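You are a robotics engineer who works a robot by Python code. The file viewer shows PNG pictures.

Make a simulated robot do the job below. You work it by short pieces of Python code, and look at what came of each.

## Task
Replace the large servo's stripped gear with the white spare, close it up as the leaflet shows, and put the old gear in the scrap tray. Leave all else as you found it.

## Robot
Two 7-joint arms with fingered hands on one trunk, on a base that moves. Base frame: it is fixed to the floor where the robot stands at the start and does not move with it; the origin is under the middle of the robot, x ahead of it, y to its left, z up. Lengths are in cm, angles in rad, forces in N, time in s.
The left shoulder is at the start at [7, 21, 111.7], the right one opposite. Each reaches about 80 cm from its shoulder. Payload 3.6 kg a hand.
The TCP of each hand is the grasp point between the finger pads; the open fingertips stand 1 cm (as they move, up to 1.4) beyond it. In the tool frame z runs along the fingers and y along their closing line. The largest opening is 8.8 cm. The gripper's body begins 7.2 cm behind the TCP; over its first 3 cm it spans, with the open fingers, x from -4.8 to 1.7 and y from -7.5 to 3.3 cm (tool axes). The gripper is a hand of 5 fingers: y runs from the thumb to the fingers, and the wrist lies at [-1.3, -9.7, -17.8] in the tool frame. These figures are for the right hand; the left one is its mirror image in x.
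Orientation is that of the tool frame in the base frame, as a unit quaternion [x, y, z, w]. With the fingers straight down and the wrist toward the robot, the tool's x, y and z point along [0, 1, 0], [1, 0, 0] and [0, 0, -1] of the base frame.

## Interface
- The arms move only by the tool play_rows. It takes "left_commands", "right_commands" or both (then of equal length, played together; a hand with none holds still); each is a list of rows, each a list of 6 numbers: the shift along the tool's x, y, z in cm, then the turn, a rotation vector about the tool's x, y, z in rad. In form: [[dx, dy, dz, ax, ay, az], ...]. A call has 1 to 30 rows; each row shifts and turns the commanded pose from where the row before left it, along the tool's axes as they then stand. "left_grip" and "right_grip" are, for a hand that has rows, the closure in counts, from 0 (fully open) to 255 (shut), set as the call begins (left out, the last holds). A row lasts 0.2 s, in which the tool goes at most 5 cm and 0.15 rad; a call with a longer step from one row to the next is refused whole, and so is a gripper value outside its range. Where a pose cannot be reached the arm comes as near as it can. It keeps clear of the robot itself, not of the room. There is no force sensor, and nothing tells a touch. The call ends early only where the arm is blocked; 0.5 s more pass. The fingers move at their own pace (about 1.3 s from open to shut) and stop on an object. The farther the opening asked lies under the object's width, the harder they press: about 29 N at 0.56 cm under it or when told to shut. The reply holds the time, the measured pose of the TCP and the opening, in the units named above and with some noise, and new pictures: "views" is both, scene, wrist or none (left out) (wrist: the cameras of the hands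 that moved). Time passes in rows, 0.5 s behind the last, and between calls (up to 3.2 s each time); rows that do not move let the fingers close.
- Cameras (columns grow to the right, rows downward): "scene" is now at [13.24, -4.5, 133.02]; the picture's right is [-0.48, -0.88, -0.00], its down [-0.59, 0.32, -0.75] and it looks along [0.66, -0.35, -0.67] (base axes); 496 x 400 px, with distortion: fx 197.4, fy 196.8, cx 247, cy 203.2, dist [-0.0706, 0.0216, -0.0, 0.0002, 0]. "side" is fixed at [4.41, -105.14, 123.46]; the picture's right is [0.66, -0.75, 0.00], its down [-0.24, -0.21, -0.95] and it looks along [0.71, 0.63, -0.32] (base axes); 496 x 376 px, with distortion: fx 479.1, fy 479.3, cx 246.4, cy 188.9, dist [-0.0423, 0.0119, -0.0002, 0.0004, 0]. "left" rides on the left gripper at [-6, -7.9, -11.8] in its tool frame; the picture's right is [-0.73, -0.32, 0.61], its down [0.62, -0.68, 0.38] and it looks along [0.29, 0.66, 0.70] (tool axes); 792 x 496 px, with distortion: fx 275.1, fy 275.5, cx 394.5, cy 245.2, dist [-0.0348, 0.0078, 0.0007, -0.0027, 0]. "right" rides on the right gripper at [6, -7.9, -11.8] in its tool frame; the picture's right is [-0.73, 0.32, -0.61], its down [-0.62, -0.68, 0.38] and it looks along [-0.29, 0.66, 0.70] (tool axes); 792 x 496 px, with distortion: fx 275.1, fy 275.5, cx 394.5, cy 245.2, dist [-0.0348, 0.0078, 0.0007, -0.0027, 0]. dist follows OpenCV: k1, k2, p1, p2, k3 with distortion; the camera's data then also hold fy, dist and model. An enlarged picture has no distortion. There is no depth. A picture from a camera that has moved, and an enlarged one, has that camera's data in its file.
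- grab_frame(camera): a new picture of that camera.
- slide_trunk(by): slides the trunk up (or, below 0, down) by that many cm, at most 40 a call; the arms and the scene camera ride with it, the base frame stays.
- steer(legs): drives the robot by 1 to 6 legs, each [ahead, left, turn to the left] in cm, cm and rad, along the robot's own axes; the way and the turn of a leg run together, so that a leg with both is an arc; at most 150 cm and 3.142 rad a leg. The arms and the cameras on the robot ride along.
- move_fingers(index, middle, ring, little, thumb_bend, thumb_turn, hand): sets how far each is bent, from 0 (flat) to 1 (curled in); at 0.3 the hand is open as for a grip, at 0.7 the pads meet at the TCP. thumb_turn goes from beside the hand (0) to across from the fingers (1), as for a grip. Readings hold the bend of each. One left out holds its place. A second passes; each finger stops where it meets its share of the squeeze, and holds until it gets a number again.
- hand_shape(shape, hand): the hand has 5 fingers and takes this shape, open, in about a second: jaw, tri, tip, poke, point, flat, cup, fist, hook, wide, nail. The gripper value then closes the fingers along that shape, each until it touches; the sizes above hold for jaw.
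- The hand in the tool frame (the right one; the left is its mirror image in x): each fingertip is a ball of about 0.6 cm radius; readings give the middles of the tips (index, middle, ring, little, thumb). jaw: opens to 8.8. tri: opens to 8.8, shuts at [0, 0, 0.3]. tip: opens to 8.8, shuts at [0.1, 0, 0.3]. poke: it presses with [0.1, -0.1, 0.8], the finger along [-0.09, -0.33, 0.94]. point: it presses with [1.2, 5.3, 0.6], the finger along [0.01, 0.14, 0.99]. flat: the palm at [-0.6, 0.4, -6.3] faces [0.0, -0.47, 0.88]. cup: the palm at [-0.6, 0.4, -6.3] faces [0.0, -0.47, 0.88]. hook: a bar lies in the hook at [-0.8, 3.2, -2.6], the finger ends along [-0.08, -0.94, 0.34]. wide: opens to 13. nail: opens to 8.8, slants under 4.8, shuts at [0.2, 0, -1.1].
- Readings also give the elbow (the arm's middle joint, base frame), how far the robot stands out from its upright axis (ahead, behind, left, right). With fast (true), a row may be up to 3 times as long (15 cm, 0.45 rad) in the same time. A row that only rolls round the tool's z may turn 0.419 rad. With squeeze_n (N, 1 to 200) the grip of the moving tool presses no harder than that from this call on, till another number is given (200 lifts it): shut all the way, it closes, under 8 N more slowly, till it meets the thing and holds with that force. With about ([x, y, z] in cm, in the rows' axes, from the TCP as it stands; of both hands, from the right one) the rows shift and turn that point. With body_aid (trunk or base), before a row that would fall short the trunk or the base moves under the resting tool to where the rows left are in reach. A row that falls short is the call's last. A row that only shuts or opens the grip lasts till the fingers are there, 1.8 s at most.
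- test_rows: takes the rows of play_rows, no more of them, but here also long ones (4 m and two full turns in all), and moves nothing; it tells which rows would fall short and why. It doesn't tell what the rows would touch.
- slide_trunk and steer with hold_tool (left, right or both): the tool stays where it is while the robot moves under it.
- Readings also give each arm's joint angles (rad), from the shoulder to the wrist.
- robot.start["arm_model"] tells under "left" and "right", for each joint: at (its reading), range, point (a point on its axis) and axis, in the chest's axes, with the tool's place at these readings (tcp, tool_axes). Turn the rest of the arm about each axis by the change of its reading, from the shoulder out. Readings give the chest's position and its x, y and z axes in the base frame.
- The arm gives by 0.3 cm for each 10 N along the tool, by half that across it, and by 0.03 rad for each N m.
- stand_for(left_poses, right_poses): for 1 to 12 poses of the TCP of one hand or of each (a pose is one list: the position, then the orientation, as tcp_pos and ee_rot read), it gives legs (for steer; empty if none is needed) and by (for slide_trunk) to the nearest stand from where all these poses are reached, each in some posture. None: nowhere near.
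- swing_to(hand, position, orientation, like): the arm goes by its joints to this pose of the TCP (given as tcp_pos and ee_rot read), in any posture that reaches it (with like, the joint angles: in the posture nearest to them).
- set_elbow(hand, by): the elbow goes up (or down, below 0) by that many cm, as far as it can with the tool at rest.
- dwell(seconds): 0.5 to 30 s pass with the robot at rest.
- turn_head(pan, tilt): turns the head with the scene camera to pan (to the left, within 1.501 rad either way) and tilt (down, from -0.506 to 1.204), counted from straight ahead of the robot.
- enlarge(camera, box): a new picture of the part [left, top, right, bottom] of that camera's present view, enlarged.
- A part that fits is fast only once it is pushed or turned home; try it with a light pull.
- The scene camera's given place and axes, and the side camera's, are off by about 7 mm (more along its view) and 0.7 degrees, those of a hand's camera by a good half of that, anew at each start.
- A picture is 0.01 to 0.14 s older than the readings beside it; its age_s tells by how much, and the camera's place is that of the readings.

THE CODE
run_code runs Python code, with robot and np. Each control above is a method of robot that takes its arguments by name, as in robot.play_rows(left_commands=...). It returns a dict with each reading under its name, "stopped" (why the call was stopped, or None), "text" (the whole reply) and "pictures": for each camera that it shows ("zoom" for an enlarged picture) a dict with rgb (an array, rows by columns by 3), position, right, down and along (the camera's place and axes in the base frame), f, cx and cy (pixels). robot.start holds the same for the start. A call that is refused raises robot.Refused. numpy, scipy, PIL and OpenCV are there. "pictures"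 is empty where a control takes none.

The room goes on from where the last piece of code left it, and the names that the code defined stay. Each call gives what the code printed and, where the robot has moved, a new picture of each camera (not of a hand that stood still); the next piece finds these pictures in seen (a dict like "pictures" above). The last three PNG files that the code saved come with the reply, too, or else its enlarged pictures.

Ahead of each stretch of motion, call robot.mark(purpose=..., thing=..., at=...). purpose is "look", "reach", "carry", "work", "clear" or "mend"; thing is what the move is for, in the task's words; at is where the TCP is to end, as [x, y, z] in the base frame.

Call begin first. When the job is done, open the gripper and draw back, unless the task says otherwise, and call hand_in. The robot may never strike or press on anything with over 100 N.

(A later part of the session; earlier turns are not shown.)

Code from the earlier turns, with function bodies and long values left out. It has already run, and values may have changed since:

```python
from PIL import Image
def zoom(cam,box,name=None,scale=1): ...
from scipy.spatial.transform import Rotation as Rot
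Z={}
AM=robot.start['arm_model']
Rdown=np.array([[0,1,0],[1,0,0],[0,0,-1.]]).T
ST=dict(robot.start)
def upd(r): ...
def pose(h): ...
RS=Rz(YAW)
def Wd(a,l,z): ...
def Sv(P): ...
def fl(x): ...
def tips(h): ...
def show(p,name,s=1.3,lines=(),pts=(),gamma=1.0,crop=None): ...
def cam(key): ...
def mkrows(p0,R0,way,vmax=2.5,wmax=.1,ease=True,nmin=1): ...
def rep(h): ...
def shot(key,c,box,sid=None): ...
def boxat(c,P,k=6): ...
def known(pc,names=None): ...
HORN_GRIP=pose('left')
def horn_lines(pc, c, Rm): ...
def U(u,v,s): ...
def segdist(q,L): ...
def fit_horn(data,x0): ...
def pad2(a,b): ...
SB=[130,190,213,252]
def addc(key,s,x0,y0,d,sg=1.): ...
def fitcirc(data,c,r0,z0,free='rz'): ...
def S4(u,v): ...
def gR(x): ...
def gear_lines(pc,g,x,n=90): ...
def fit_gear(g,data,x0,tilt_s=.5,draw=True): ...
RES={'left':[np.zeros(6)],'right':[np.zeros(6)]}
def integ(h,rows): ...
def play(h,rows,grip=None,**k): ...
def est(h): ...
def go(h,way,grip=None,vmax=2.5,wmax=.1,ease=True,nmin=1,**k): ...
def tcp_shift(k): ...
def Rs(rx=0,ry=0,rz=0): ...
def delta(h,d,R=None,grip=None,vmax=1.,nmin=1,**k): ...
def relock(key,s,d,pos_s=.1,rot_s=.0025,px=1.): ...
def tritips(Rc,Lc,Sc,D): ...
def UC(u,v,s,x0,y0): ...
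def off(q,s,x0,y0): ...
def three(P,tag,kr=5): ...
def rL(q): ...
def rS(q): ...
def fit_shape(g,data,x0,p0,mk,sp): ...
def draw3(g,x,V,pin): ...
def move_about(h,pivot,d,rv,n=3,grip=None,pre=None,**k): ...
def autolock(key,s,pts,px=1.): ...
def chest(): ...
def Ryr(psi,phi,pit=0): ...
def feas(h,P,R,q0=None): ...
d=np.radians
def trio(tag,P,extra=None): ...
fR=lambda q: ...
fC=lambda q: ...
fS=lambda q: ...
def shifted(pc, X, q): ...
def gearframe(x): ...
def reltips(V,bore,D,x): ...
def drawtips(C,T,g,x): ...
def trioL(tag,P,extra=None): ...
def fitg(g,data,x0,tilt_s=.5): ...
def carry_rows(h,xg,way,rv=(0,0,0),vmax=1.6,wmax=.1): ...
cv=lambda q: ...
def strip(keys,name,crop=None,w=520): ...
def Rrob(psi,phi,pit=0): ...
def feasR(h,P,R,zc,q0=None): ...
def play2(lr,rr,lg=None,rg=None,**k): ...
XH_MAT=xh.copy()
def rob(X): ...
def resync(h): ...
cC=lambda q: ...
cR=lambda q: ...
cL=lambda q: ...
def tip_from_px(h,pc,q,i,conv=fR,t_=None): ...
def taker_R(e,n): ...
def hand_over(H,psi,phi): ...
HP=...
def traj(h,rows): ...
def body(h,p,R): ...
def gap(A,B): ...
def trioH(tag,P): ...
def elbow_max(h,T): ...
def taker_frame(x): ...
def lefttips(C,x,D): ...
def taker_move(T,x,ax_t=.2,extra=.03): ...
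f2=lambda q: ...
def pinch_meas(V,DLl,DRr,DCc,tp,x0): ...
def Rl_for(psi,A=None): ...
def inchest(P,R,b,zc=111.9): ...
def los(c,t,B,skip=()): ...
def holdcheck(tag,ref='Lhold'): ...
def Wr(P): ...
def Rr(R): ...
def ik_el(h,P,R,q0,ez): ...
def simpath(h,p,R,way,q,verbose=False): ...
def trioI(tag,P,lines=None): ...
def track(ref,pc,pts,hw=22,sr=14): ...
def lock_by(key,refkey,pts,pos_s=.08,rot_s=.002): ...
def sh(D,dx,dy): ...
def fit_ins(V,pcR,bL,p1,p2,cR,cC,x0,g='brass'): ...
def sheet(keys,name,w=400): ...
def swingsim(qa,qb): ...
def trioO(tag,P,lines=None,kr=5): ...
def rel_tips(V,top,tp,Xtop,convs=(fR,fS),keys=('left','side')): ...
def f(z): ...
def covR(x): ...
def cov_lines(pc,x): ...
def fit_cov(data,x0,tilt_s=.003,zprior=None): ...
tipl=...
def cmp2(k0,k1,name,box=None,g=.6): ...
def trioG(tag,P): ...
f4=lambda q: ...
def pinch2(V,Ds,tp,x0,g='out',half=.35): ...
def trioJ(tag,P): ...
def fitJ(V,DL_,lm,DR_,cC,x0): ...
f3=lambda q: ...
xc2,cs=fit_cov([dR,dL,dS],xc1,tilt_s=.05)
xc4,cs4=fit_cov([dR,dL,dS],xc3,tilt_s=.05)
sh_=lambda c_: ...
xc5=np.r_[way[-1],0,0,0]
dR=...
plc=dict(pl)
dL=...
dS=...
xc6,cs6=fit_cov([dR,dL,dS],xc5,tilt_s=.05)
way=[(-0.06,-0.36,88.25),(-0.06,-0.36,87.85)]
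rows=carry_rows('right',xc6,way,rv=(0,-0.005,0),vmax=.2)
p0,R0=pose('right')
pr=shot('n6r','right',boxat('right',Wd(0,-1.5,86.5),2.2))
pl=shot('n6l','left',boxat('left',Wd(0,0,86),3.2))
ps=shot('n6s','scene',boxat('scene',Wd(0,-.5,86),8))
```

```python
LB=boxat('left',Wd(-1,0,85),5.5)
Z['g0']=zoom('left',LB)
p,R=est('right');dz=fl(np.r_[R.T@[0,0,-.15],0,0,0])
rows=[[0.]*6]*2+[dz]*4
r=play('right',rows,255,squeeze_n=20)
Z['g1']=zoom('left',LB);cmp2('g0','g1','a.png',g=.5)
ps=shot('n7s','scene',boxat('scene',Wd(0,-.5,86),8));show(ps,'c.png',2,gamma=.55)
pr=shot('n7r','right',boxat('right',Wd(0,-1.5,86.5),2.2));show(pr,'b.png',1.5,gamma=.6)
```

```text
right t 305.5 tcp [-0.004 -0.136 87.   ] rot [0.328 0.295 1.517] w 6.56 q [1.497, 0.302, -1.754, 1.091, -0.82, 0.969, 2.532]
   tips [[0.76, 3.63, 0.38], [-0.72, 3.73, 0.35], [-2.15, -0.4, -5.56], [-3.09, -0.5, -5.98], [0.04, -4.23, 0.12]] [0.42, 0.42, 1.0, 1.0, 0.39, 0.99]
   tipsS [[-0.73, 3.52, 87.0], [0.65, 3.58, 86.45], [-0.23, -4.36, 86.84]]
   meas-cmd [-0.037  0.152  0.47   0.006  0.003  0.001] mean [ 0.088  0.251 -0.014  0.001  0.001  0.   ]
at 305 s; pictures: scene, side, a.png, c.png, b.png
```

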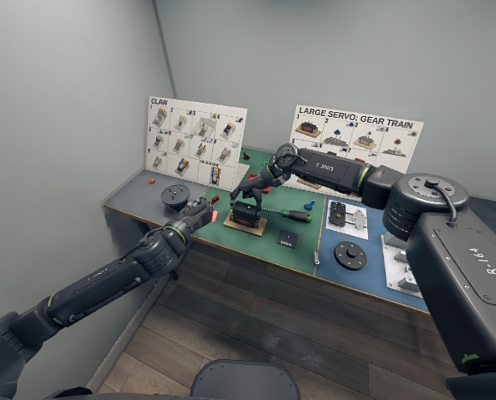

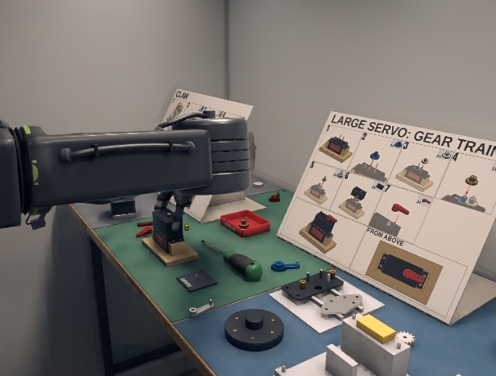

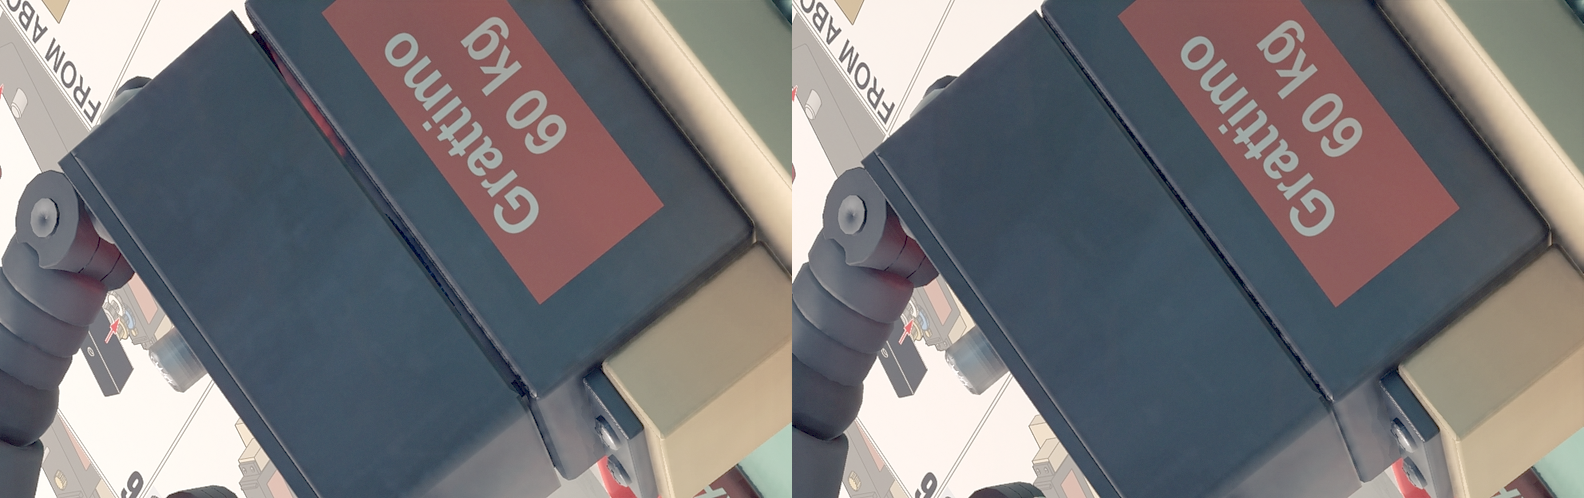

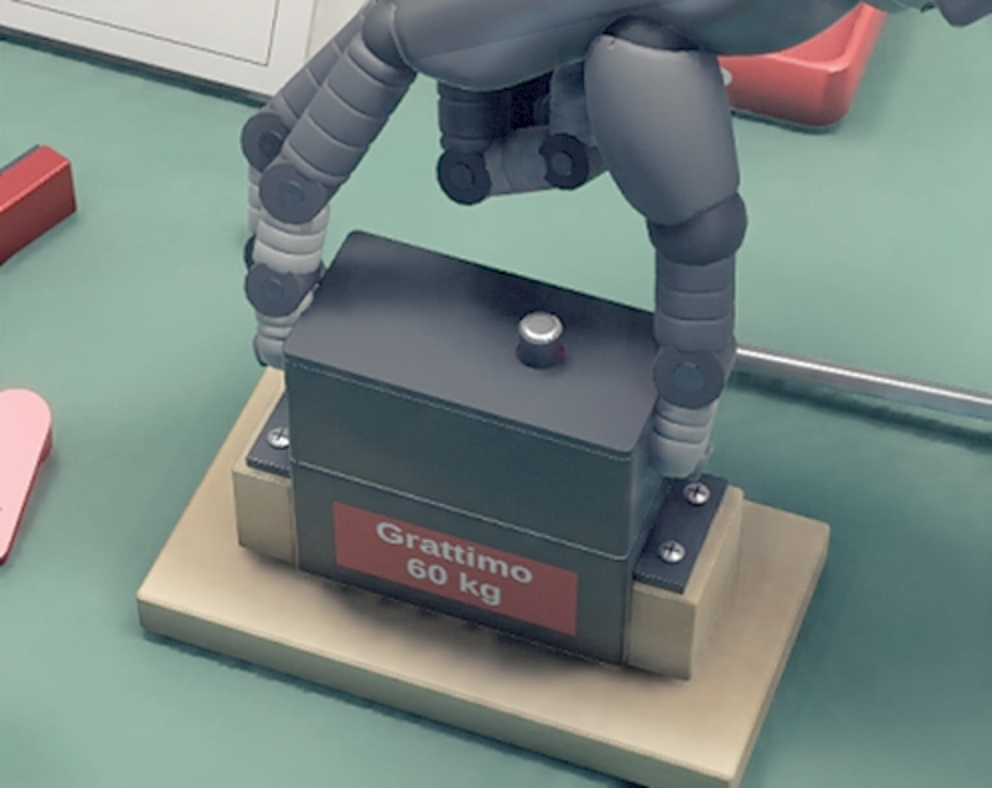

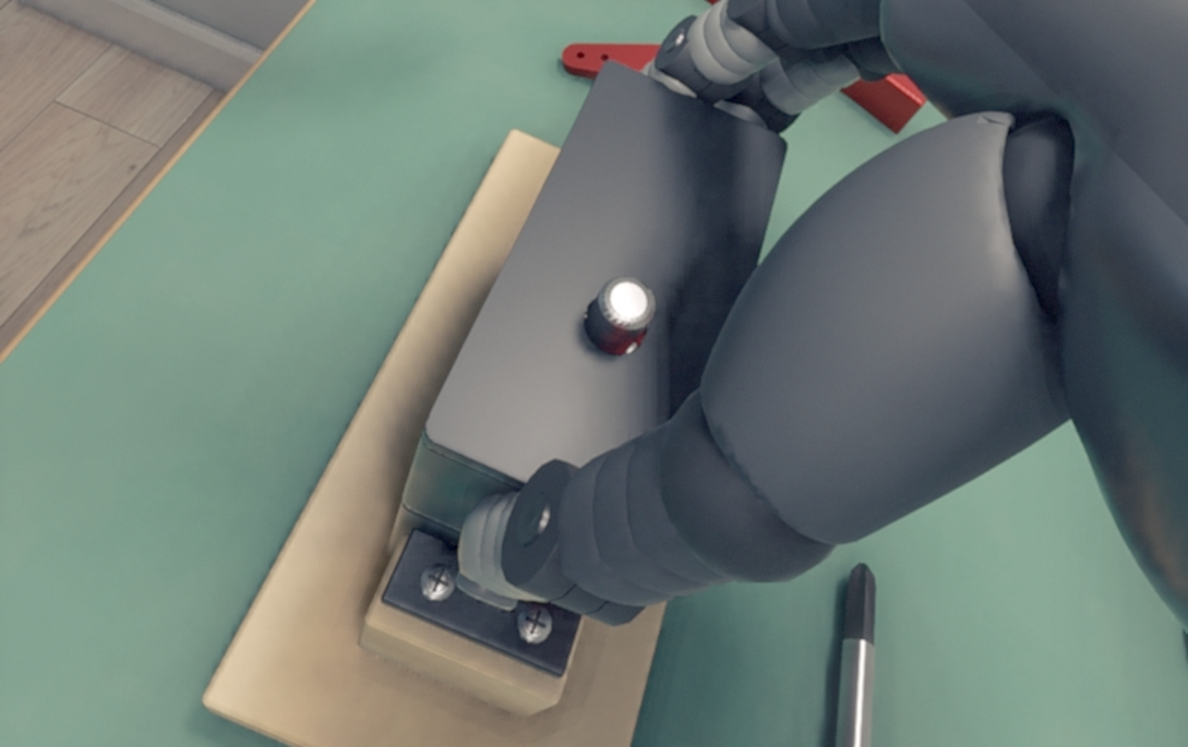

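```python
Z['Sc1']=zoom('side',SB)
for k in ['Scl','Sref','Sh','S0','L5','Sc1']:
    z=Z[k];print(k,z['rgb'].shape,round(z['f'],1),round(z['cx'],1),round(z['cy'],1),np.round(z['along'],4))
cmp2('Scl','Sc1','a.png',g=.5)
show(cam('L5'),'b.png',1.6,gamma=.5)
cmp2('Sref','Sh','c.png',g=.5)
```

```text
Scl (375, 496, 3) 2849.0 694.4 -3.9 [ 0.708  0.629 -0.322]
Sref (375, 496, 3) 2365.2 576.9 -53.2 [ 0.708  0.629 -0.322]
Sh (375, 496, 3) 2885.9 703.4 -6.4 [ 0.708  0.629 -0.322]
S0 (375, 496, 3) 2236.3 582.3 -28.4 [ 0.708  0.629 -0.322]
L5 (498, 792, 3) 1330.2 278.9 970.0 [ 0.431 -0.573 -0.697]
Sc1 (375, 496, 3) 2849.0 694.4 -3.9 [ 0.708  0.629 -0.322]
at 305 s; pictures: a.png, b.png, c.png
```

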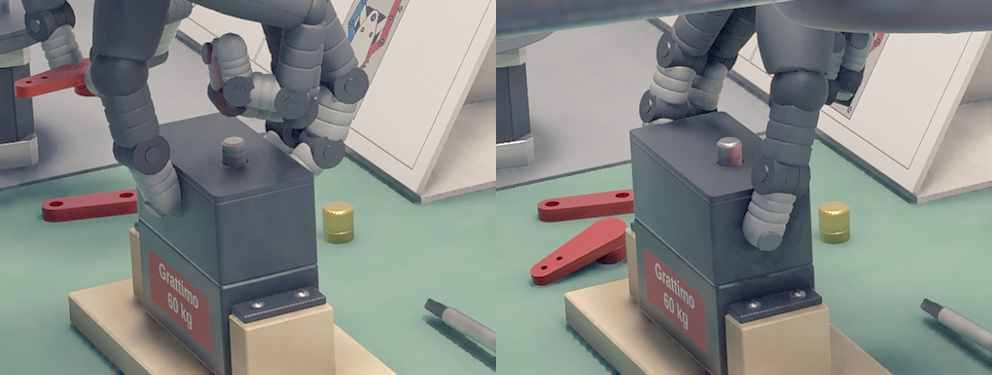

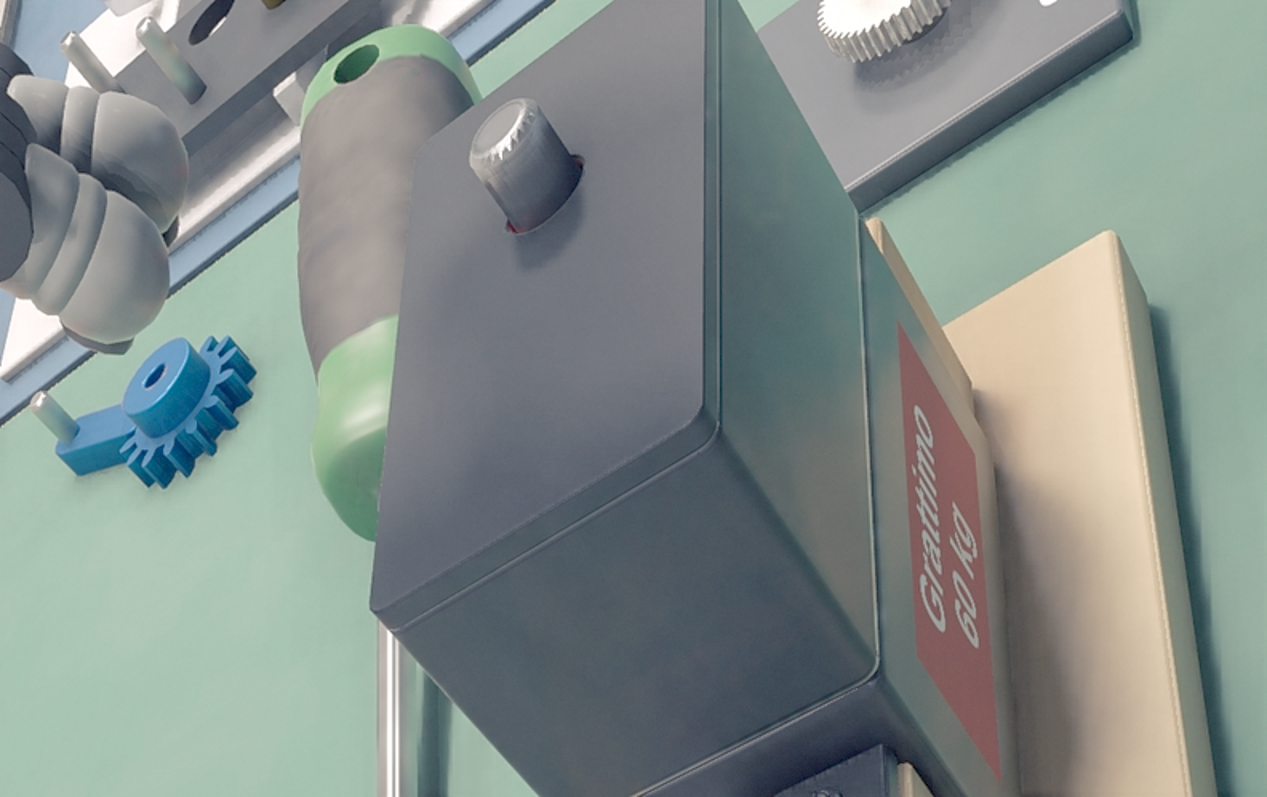

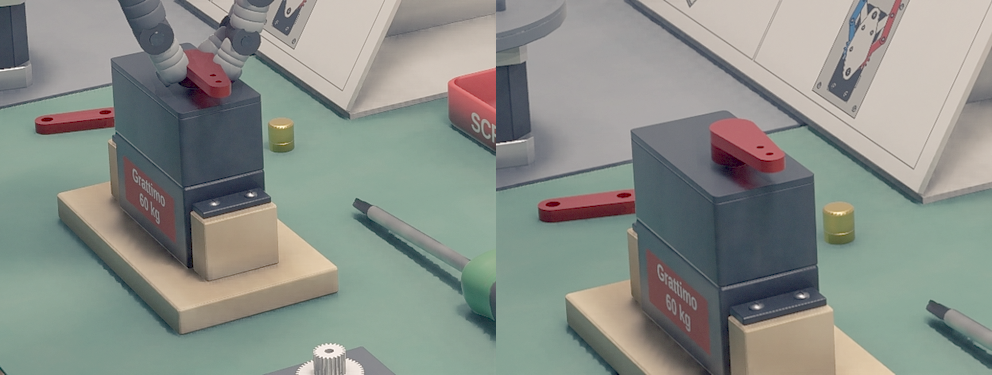

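```python
import cv2
def avg(c,box,n=4):
    zs=[zoom(c,box) for _ in range(n)];z=dict(zs[0]);z['rgb']=np.mean([np.asarray(q['rgb'],float) for q in zs],0).astype(np.uint8);return z
Z['Sc1']=avg('side',SB)
def off(k0,k1,box):
    a=cv2.cvtColor(np.asarray(Z[k0]['rgb']),cv2.COLOR_RGB2GRAY).astype(np.float32)**.5;b=cv2.cvtColor(np.asarray(Z[k1]['rgb']),cv2.COLOR_RGB2GRAY).astype(np.float32)**.5
    a=cv2.GaussianBlur(a,(0,0),.8);b=cv2.GaussianBlur(b,(0,0),.8)
    x0,y0,x1,y1=box;m=6
    r_=cv2.matchTemplate(b[y0-m:y1+m,x0-m:x1+m],a[y0:y1,x0:x1],cv2.TM_CCOEFF_NORMED);j,i=np.unravel_index(r_.argmax(),r_.shape)
    s=lambda v:0 if len(v)<3 else .5*(v[0]-v[2])/(v[0]-2*v[1]+v[2])
    return round(i-m+s(r_[j,max(i-1,0):i+2]),2),round(j-m+s(r_[max(j-1,0):j+2,i]),2),round(float(r_.max()),2)
for n,b in {'topFR':(200,185,240,212),'topBL':(195,105,240,125),'seamFR':(200,272,235,298),'label':(150,255,200,320),'tab':(235,290,325,330),'brass':(320,198,360,245),'shaft':(218,133,250,172)}.items(): print(n,off('Scl','Sc1',b))
a=np.asarray(Z['Scl']['rgb'])[100:330,120:340];b=np.asarray(Z['Sc1']['rgb'])[100:330,120:340]
Image.fromarray((255*(np.hstack([a,b])/255.)**.5).astype(np.uint8)).resize((1540,805),Image.BICUBIC).save('a.png')
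print('px per cm',2849/np.linalg.norm(Z['Sc1']['position']-Wd(0,-3,86)))
```

```text
topFR (np.float64(-1.19), np.float64(-0.34), 0.7)
topBL (np.int64(-6), np.int64(6), -0.53)
seamFR (np.float64(0.11), np.float64(-0.01), 0.8)
label (np.float64(-0.04), np.float64(0.03), 0.97)
tab (np.float64(0.34), np.float64(0.19), 0.98)
brass (np.float64(-0.05), np.float64(0.02), 1.0)
shaft (np.float64(-0.56), np.float64(3.15), 0.75)
px per cm 29.406745351568105
at 305 s; pictures: a.png
```

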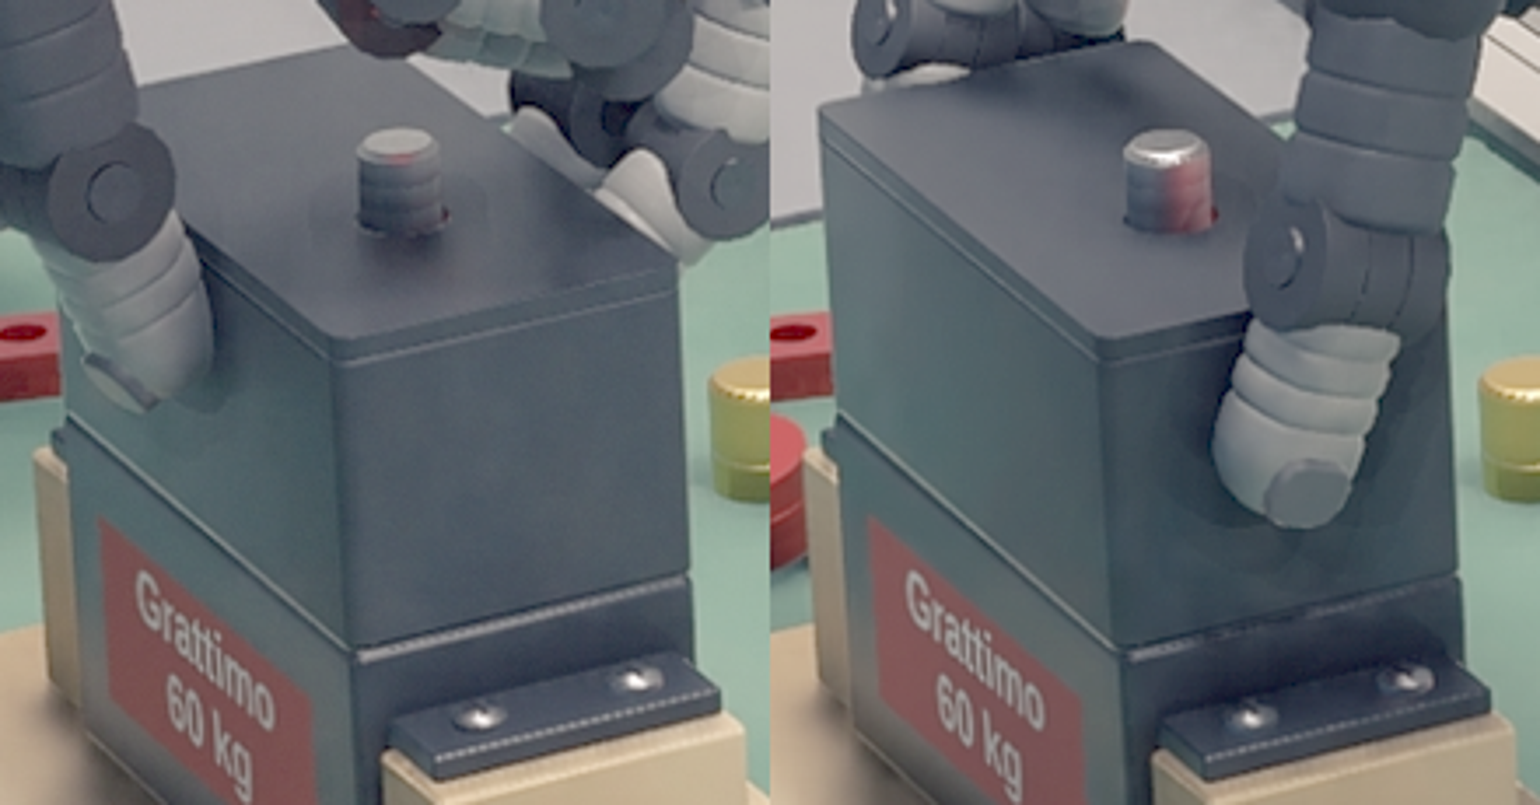

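```python
p,R=est('right');dz=fl(np.r_[R.T@RS@[.06,.02,-.11],0,0,0])
r=play('right',[dz]*3)
Z['g2']=zoom('left',LB);cmp2('g1','g2','b.png',g=.5)
Z['Sc2']=avg('side',SB)
for n,b in {'topFR':(200,185,240,212),'seamFR':(200,272,235,298),'label':(150,255,200,320)}.items(): print(n,off('Scl','Sc2',b),off('Sc1','Sc2',b))
print('topBL',off('Sc1','Sc2',(195,105,240,125)),'topFL',off('Sc1','Sc2',(128,120,160,145)))
a=np.asarray(Z['Scl']['rgb'])[100:330,120:340];b=np.asarray(Z['Sc2']['rgb'])[100:330,120:340]
Image.fromarray((255*(np.hstack([a,b])/255.)**.5).astype(np.uint8)).resize((1540,805),Image.BICUBIC).save('a.png')
```

```text
right t 306.1 tcp [ 0.115 -0.041 86.95 ] rot [0.329 0.295 1.519] w 6.55 q [1.494, 0.297, -1.751, 1.077, -0.817, 0.976, 2.524]
   tips [[0.91, 3.6, 0.39], [-0.72, 3.73, 0.35], [-2.15, -0.4, -5.56], [-3.09, -0.5, -5.98], [0.13, -4.19, 0.23]] [0.42, 0.42, 1.0, 1.0, 0.39, 0.98]
   tipsS [[-0.76, 3.59, 87.0], [0.76, 3.68, 86.4], [-0.23, -4.22, 86.73]]
   meas-cmd [-0.098  0.187  0.749  0.007  0.003  0.003] mean [0.065 0.265 0.103 0.002 0.001 0.001]
topFR (np.float64(-1.05), np.float64(-0.39), 0.64) (np.float64(0.11), np.float64(-0.03), 1.0)
seamFR (np.float64(0.1), np.float64(-0.01), 0.81) (np.float64(-0.02), np.float64(0.02), 1.0)
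label (np.float64(-0.04), np.float64(0.03), 0.97) (np.float64(0.0), np.float64(0.01), 1.0)
topBL (np.float64(0.19), np.float64(0.14), 0.99) topFL (np.float64(0.26), np.float64(0.77), 0.98)
at 306 s; pictures: scene, side, b.png, a.png
```

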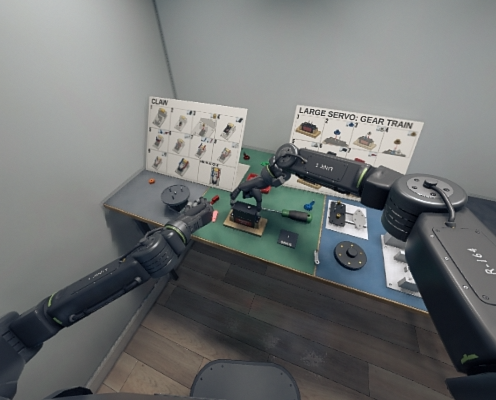

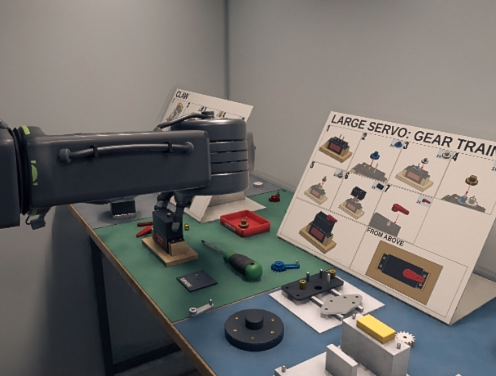

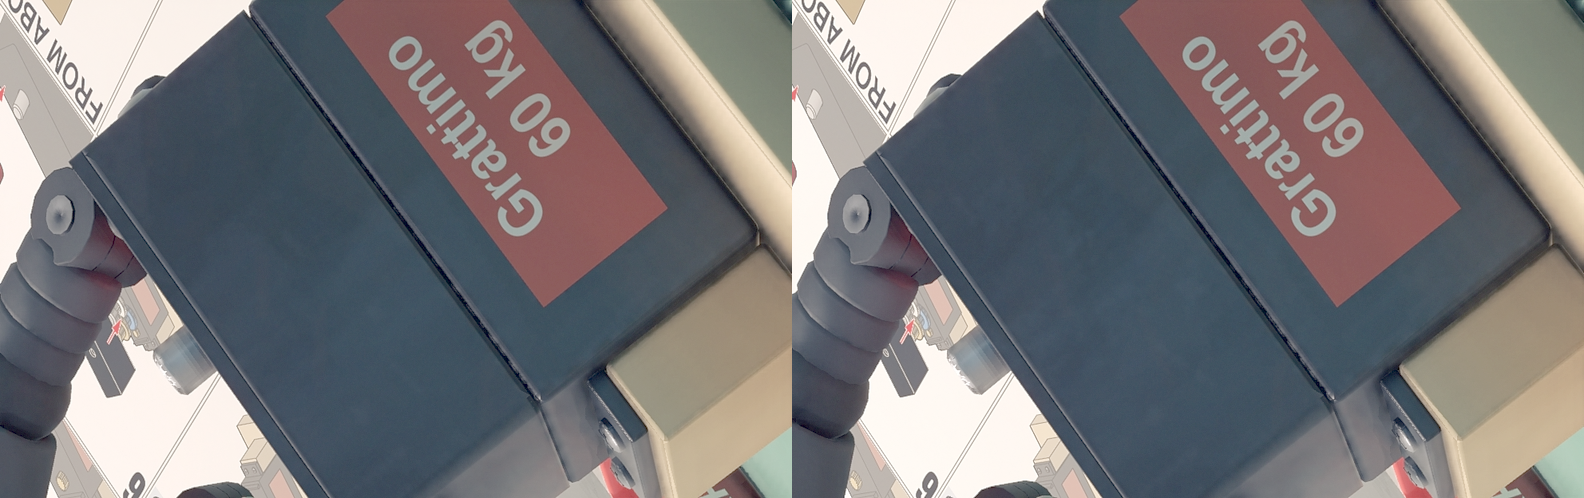

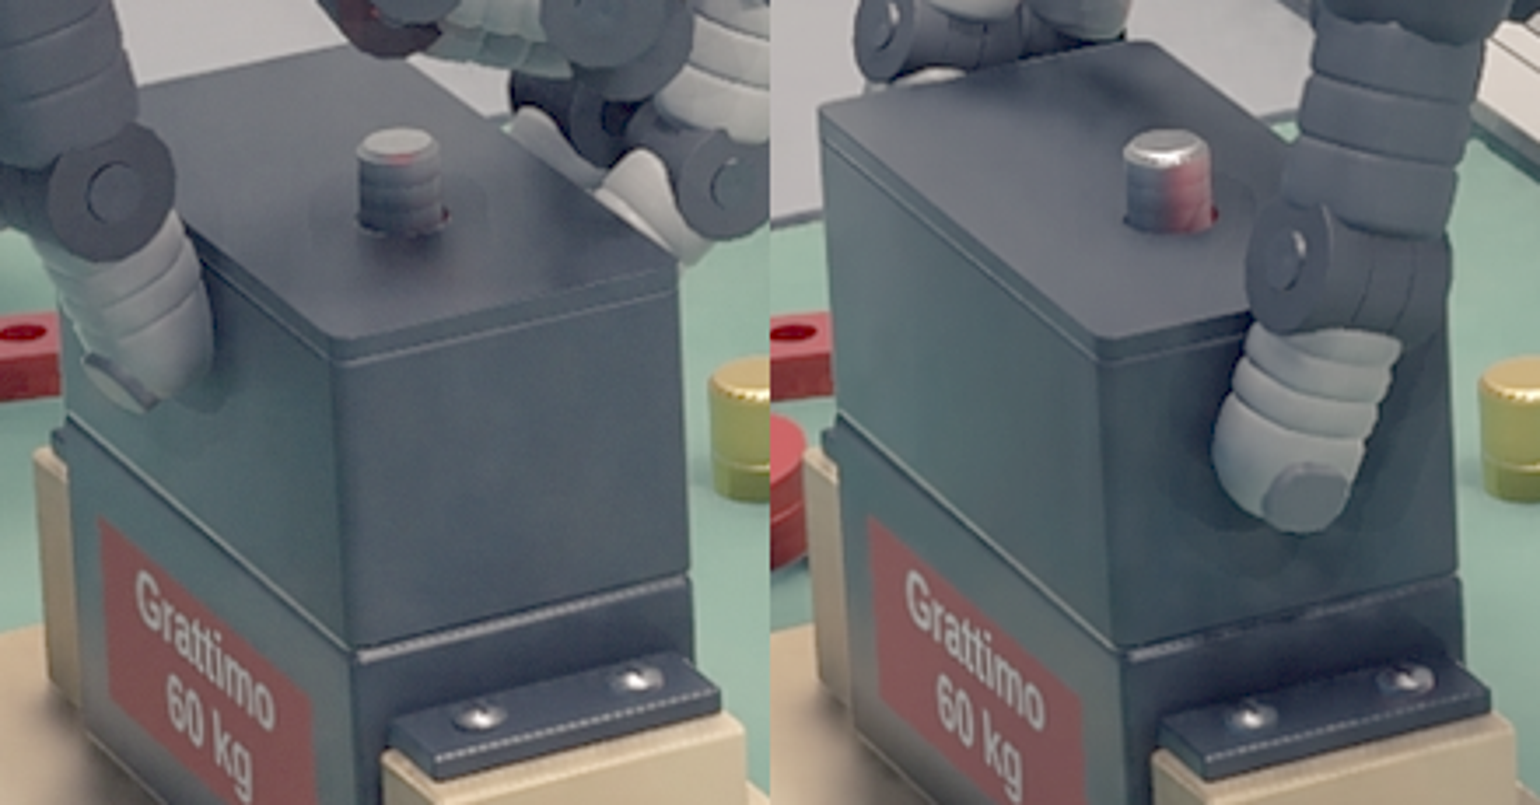

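```python
p,R=est('right');dz=fl(np.r_[R.T@RS@[-.06,-.02,.26],0,0,0])
r=play('right',[dz]*3)
Z['g3']=zoom('left',LB)
up=fl(np.r_[R.T@[0,0,.15],0,0,0])
r=play('right',[[0.]*6]+[up]*3,255,squeeze_n=3)
Z['g4']=zoom('left',LB);cmp2('g3','g4','b.png',g=.5)
Z['Sc3']=avg('side',SB)
for n,b in {'topFR':(200,185,240,212),'seamFR':(200,272,235,298),'label':(150,255,200,320),'topBL':(195,105,240,125),'topFL':(128,120,160,145),'thumb':(250,215,285,250)}.items(): print(n,off('Sc2','Sc3',b))
a=np.asarray(Z['Sc2']['rgb'])[100:330,120:340];b=np.asarray(Z['Sc3']['rgb'])[100:330,120:340]
Image.fromarray((255*(np.hstack([a,b])/255.)**.5).astype(np.uint8)).resize((1540,805),Image.BICUBIC).save('a.png')
```

```text
right t 307.1 tcp [ 0.129 -0.016 87.07 ] rot [0.328 0.298 1.519] w 6.56 q [1.501, 0.305, -1.754, 1.098, -0.82, 0.969, 2.536]
   tips [[0.78, 3.71, 0.39], [-0.72, 3.73, 0.35], [-2.15, -0.4, -5.56], [-3.09, -0.5, -5.98], [0.04, -4.22, 0.18]] [0.42, 0.42, 1.0, 1.0, 0.39, 0.99]
   tipsS [[-0.62, 3.72, 87.06], [0.77, 3.7, 86.51], [-0.11, -4.23, 86.87]]
   meas-cmd [0.097 0.27  0.089 0.004 0.005 0.004] mean [0.062 0.276 0.124 0.002 0.001 0.002]
right t 308.4 tcp [ 0.138  0.027 87.22 ] rot [0.326 0.3   1.517] w 6.81 q [1.508, 0.309, -1.758, 1.108, -0.824, 0.967, 2.546]
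   tips [[0.65, 3.65, 0.36], [-0.67, 3.85, 0.41], [-2.13, -0.45, -5.38], [-3.05, -0.61, -5.75], [-0.09, -4.41, 0.19]] [0.41, 0.41, 1.0, 1.0, 0.38, 0.99]
   tipsS [[-0.48, 3.7, 87.18], [0.72, 3.87, 86.62], [-0.0, -4.38, 86.96]]
   meas-cmd [ 0.106  0.313 -0.21   0.002  0.004  0.002] mean [0.051 0.268 0.107 0.003 0.002 0.002]
topFR (np.float64(-0.05), np.float64(0.0), 1.0)
seamFR (np.float64(0.04), np.float64(0.01), 1.0)
label (np.float64(0.0), np.float64(0.0), 1.0)
topBL (np.float64(-1.34), np.float64(-1.04), 0.91)
topFL (np.float64(0.03), np.float64(-0.04), 0.9)
thumb (np.float64(3.27), np.int64(-6), 0.97)
at 308 s; pictures: scene, right, side, b.png, a.png
```

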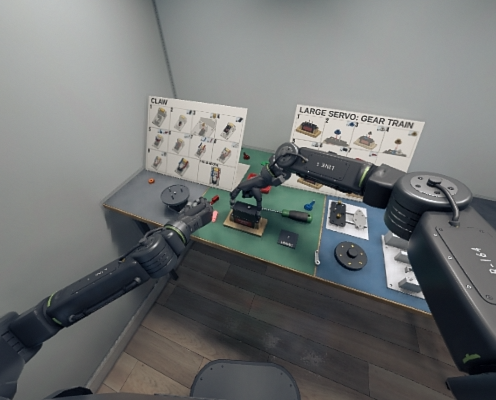

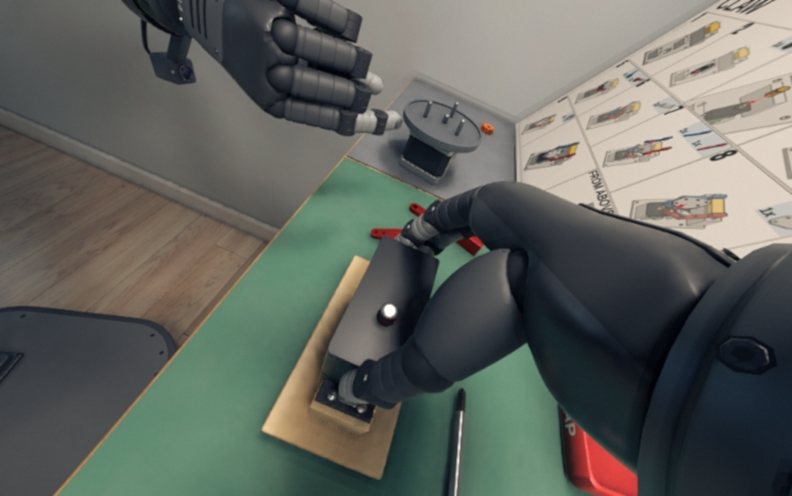

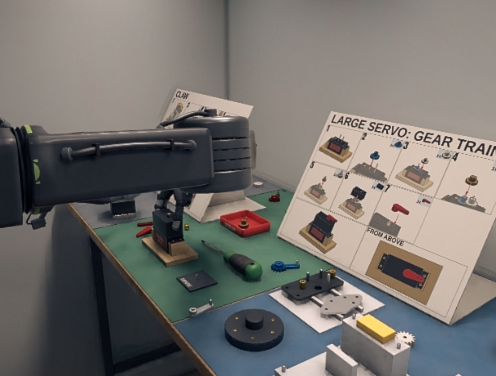

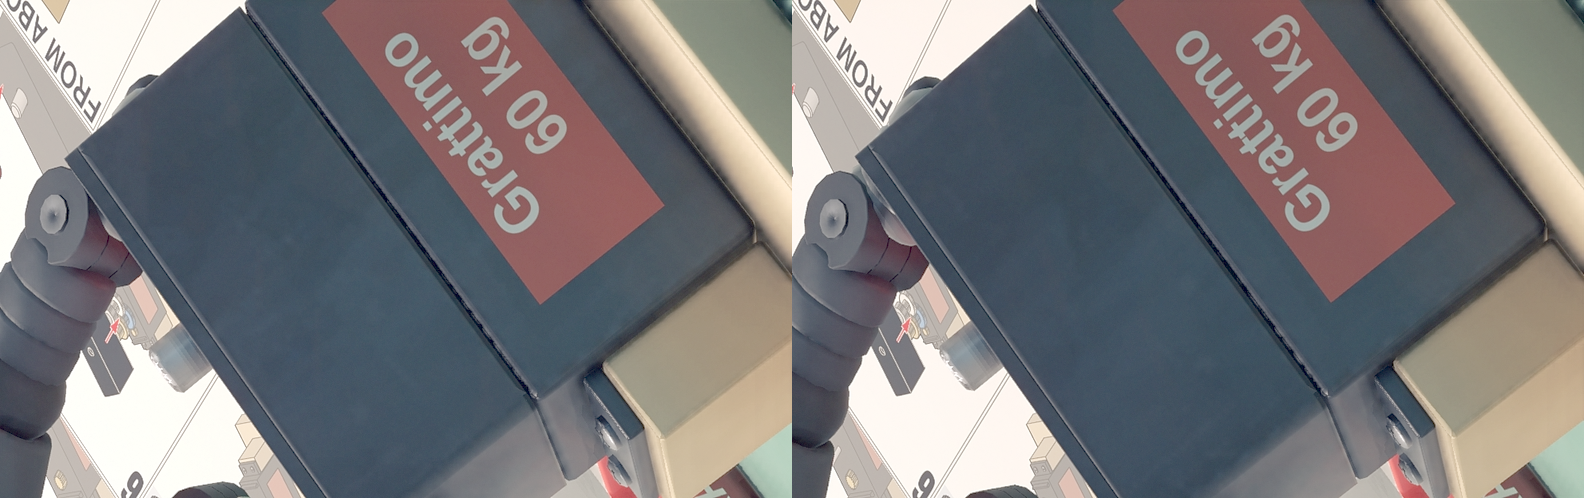

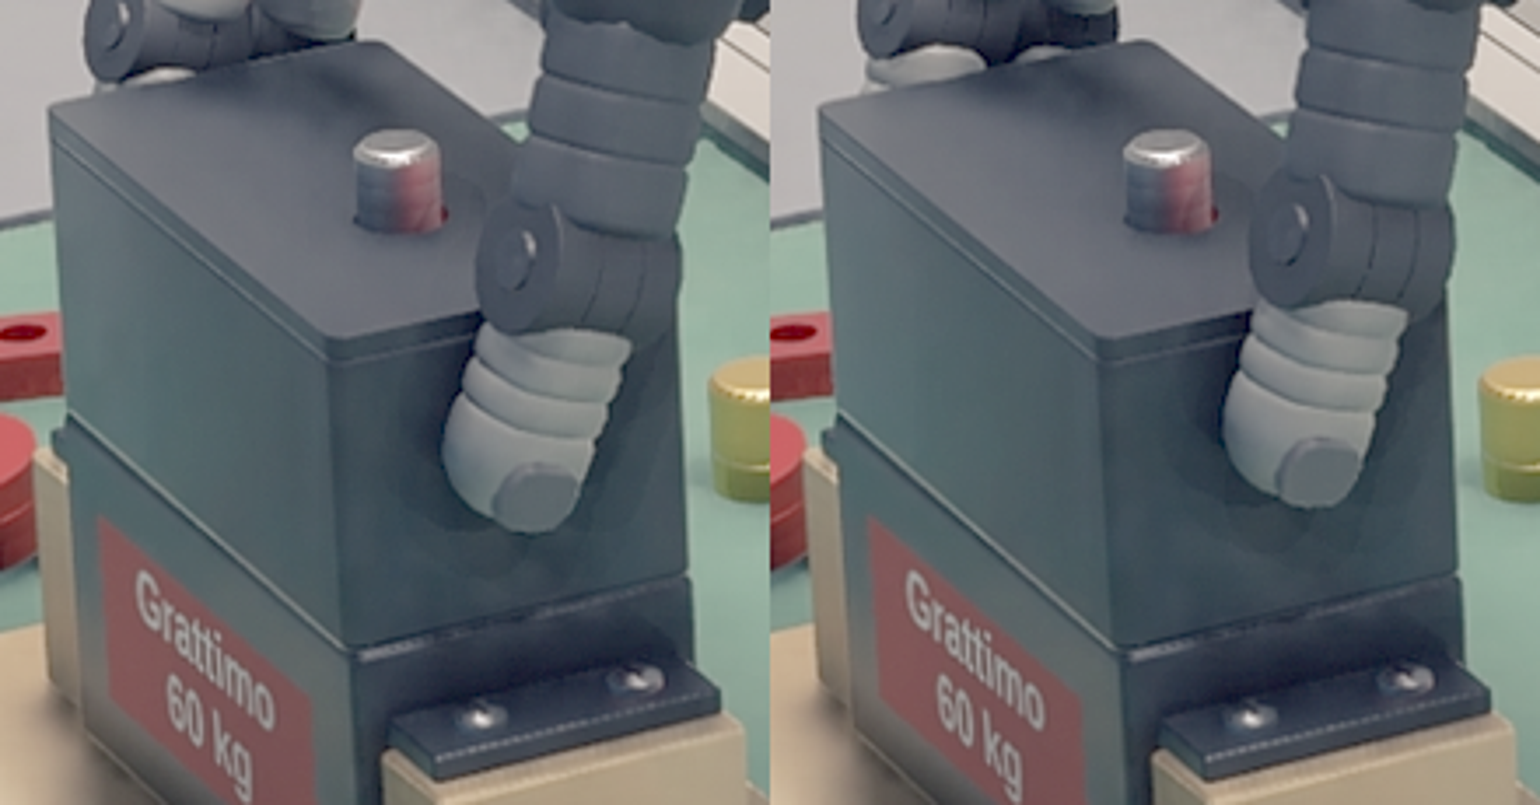

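```python
RES['right']=[np.array([.08,.26,-.05,0,.001,0])]
pR,RR=est('right');pL,RL=est('left')
wayR=[(pR+[0,0,3.0],RR),(Wd(8.6,-5.7,90.5),Ryr(d(90),d(15)))]
wayL=[(Wd(-3,13.5,91),Ryr(d(-72),d(40))),(Wd(-0.1,11.1,85.5),Ryr(d(-77),0))]
rr=[[0.]*6]*2+mkrows(pR,RR,wayR,vmax=1.6);lr=mkrows(pL,RL,wayL,vmax=2.5,wmax=.11)
print(len(rr),len(lr),max(np.linalg.norm(w[3:]) for w in lr))
print(robot.test_rows(right_commands=rr)['text']);print(robot.test_rows(left_commands=lr)['text'])
def poses(p,R,rows):
    o=[]
    for w in rows:
        p=p+R@np.array(w[:3]);R=R@Rot.from_rotvec(w[3:]).as_matrix();o.append((p,R))
    return o
TL=poses(pL,RL,lr);TR=poses(pR,RR,rr)
print([round(gap(body('left',*TL[min(i,len(TL)-1)]),body('right',*TR[min(i,len(TR)-1)])),1) for i in range(max(len(TL),len(TR)))])
print('low',[round((body('left',*t)[:,2]-HP[:,3]).min(),1) for t in TL])
print('disc',[round((np.linalg.norm(np.array([Sv(q) for q in body('left',*t)])-[-1.6,24.4,86],axis=1)-HP[:,3]-5.5).min(),1) for t in TL])
q,mm,ee=simpath('left',pL,RL,wayL+[(Wd(0,10.9,80.9),Ryr(d(-77),0))],np.array(ST['left_joint angles']),True);print(mm,ee)
print(AM['left']['range'])
print(elbow_max('left',TL[::3]))
# the later pose at the servo
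g=body('left',*HORN_GRIP);print('gap at servo',gap(g,body('right',*TR[-1])))
```

```text
13 18 0.10644007703867937
every row is in reach
right fingertips at the last pose, as now bent (base frame): [[67.7, -36.2, 90.3], [69.0, -36.5, 89.9], [70.6, -41.4, 95.0], [71.6, -41.8, 95.3], [66.3, -44.3, 90.2]]
every row is in reach
left fingertips at the last pose, as now bent (base frame): [[63.5, -23.8, 85.1], [64.3, -21.2, 89.4], [65.7, -21.0, 90.1], [66.7, -20.9, 90.6], [63.7, -19.2, 85.1]]
[np.float64(5.6), np.float64(5.5), np.float64(5.5), np.float64(5.5), np.float64(5.4), np.float64(6.6), np.float64(8.0), np.float64(9.3), np.float64(10.7), np.float64(11.6), np.float64(12.2), np.float64(12.5), np.float64(12.5), np.float64(12.0), np.float64(11.7), np.float64(11.4), np.float64(11.1), np.float64(10.8)]
low [np.float64(85.1), np.float64(85.8), np.float64(86.6), np.float64(87.6), np.float64(88.7), np.float64(89.8), np.float64(90.0), np.float64(90.1), np.float64(90.1), np.float64(89.5), np.float64(88.7), np.float64(87.8), np.float64(87.1), np.float64(86.4), np.float64(85.8), np.float64(85.2), np.float64(84.8), np.float64(84.5)]
disc [np.float64(6.4), np.float64(6.2), np.float64(5.9), np.float64(5.6), np.float64(5.3), np.float64(4.9), np.float64(4.6), np.float64(4.2), np.float64(3.9), np.float64(3.7), np.float64(3.4), np.float64(3.2), np.float64(3.1), np.float64(3.1), np.float64(3.0), np.float64(2.9), np.float64(2.8), np.float64(2.8)]
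[53. 16. 91.] [ 0.42  0.91 -0.78  2.26 -0.03 -0.74 -0.45] 0.0 [17. 44. 93.]
[54. 16. 91.] [ 0.53  0.96 -0.82  2.23  0.21 -0.74 -0.5 ] 0.0 [18. 45. 96.]
[54. 16. 91.] [ 0.64  0.99 -0.86  2.19  0.46 -0.73 -0.58] 0.0 [20. 46. 97.]
[55. 16. 91.] [ 0.74  1.01 -0.9   2.13  0.72 -0.73 -0.69] 0.0 [21. 46. 99.]
[55. 17. 91.] [ 0.82  1.   -0.92  2.06  0.97 -0.76 -0.82] 0.0 [ 22.  46. 100.]
[56. 17. 91.] [ 0.88  0.97 -0.91  1.96  1.2  -0.82 -0.96] 0.0 [ 23.  45. 100.]
[56. 16. 91.] [ 0.93  0.92 -0.92  1.87  1.35 -0.91 -1.03] 0.0 [ 24.  44. 100.]
[57. 16. 90.] [ 0.97  0.86 -0.93  1.77  1.43 -1.01 -1.06] 0.0 [ 26.  43. 100.]
[57. 15. 89.] [ 1.01  0.79 -0.95  1.65  1.5  -1.11 -1.08] 0.0 [ 28.  41. 100.]
[57. 15. 88.] [ 1.05  0.72 -0.97  1.52  1.56 -1.21 -1.1 ] 0.0 [ 29.  40. 100.]
[58. 14. 87.] [ 1.09  0.64 -0.99  1.38  1.62 -1.3  -1.13] 0.0 [ 31.  38. 101.]
[58. 14. 86.] [ 1.13  0.55 -1.01  1.21  1.66 -1.39 -1.16] 0.0 [ 32.  35. 101.]
[58. 13. 84.] [ 1.12  0.5  -1.02  1.1   1.67 -1.41 -1.2 ] 0.0 [ 33.  34. 100.]
[58. 13. 81.] [ 1.08  0.48 -1.03  1.05  1.66 -1.37 -1.26] 0.0 [33. 33. 99.]
0.0005342240513588337 1.9753696280154632e-05
[[-1.15192, 2.96706], [-0.40143, 2.56563], [-2.56563, 2.56563], [0.03491, 2.51327], [-2.86234, 2.86234], [-1.41372, 1.41372], [-3.00197, 3.00197]]
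[(27.1, 32.8), (29.4, 33.4), (30.7, 33.8), (29.7, 32.9), (27.2, 29.9), (24.3, 26.4)]
gap at servo 2.9449305231232112
at 308 s; pictures: scene, side
```

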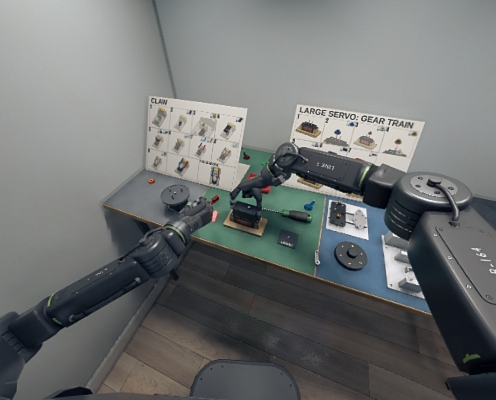

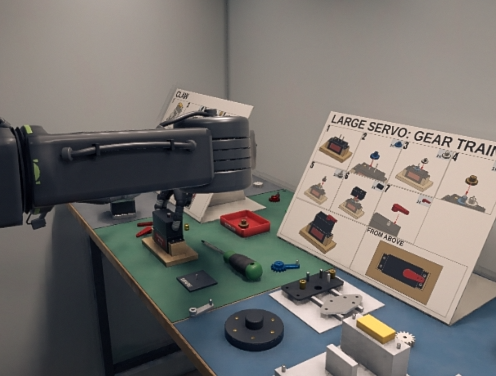

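```python
Rh=RS@Rot.from_rotvec(XH_MAT[3:]).as_matrix()
Rg=Rh@Rdown
print('grasp orient vs Ryr(-77,14)',Rot.from_matrix(Ryr(d(-77),d(14)).T@Rg).as_rotvec())
Pg=Wd(*XH_MAT[:3])+Rh@[-0.05,-0.2,0.12]
Ppre=Pg+np.array([0,0,3.0])
wayR=[(pR+[0,0,3.0],RR),(Wd(10.3,-6.0,90.3),Ryr(d(90),d(15)))]
wayL=[(Wd(-3,13.2,90.5),Ryr(d(-70),d(45))),(Ppre,Rg)]
rr=[[0.]*6]*2+mkrows(pR,RR,wayR,vmax=1.6);lr=mkrows(pL,RL,wayL,vmax=2.5,wmax=.11)
t1=robot.test_rows(right_commands=rr)['text'];t2=robot.test_rows(left_commands=lr)['text'];print(t1,t2,len(rr),len(lr))
TL=poses(pL,RL,lr);TR=poses(pR,RR,rr)
print(min(gap(body('left',*TL[min(i,len(TL)-1)]),body('right',*TR[min(i,len(TR)-1)])) for i in range(max(len(TL),len(TR)))),gap(g,body('right',*TR[-1])))
if t1.startswith('every') and t2.startswith('every'):
    robot.mark(purpose='reach',thing='horn',at=fl(Pg))
    upd(robot.hand_shape(shape='tri',hand='left'))
    r=play2(lr,rr,lg=150,rg=0,squeeze_n=9)
    def trioH(tag,x,P=None,ks=(4,4,9)):
        c_=Wd(*x[:3]);Rm=RS@Rot.from_rotvec(x[3:]).as_matrix();P=c_+Rm@[0,-.8,-.4] if P is None else P;o={}
        for cn,n,k,s in zip(('left','right','scene'),'abc',ks,(1.5,1.5,2)):
            o[cn]=pc=shot(tag+cn,cn,boxat(cn,P,k));show(pc,n+'.png',s,gamma=.7,lines=horn_lines(pc,c_,Rm)+tipl(pc,'left'))
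        return o
    o=trioH('h0',XH_MAT)
```

```text
grasp orient vs Ryr(-77,14) [ 0.141  0.009 -0.005]
every row is in reach
right fingertips at the last pose, as now bent (base frame): [[69.3, -37.0, 90.1], [70.6, -37.2, 89.7], [72.2, -42.1, 94.8], [73.2, -42.5, 95.1], [67.9, -45.0, 90.0]] every row is in reach
left fingertips at the last pose, as now bent (base frame): [[63.4, -24.0, 83.2], [63.0, -22.0, 87.9], [64.2, -21.8, 88.9], [65.0, -21.8, 89.7], [63.4, -19.4, 83.8]] 15 15
5.242395172656742 4.667330898721523
left t 313.7 tcp [-0.276 10.823 83.77 ] rot [ 0.31  -0.057 -1.311] w 3.59 q [1.094, 0.656, -1.121, 1.471, 1.466, -1.175, -1.044]
   tips [[-0.8, 2.37, 0.34], [0.8, 2.4, 0.28], [2.12, -0.63, -4.71], [3.08, -0.73, -5.17], [-0.03, -2.53, 0.28]] [0.53, 0.53, 0.95, 0.96, 0.54, 1.0]
   tipsS [[-0.33, 8.45, 82.92], [1.17, 8.76, 83.39], [-0.91, 13.29, 83.83]]
   meas-cmd [-0.064 -0.117 -0.125 -0.003 -0.008 -0.001]
right t 313.7 tcp [10.285 -6.073 90.28 ] rot [0.203 0.204 1.558] w 8.28 q [1.543, 0.257, -1.7, 0.675, -0.813, 1.236, 2.229]
   tips [[0.81, 5.11, 0.26], [-0.82, 4.96, 0.39], [-2.04, -0.57, -4.62], [-2.96, -0.67, -5.21], [0.01, -5.05, 0.1]] [0.3, 0.3, 0.95, 0.96, 0.34, 0.97]
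   tipsS [[9.45, -0.96, 90.23], [10.99, -1.12, 89.69], [10.23, -11.12, 90.19]]
   meas-cmd [ 0.068  0.186 -0.08  -0.001 -0.002 -0.003]
at 314 s; pictures: scene, right, left, side, a.png, b.png, c.png
```

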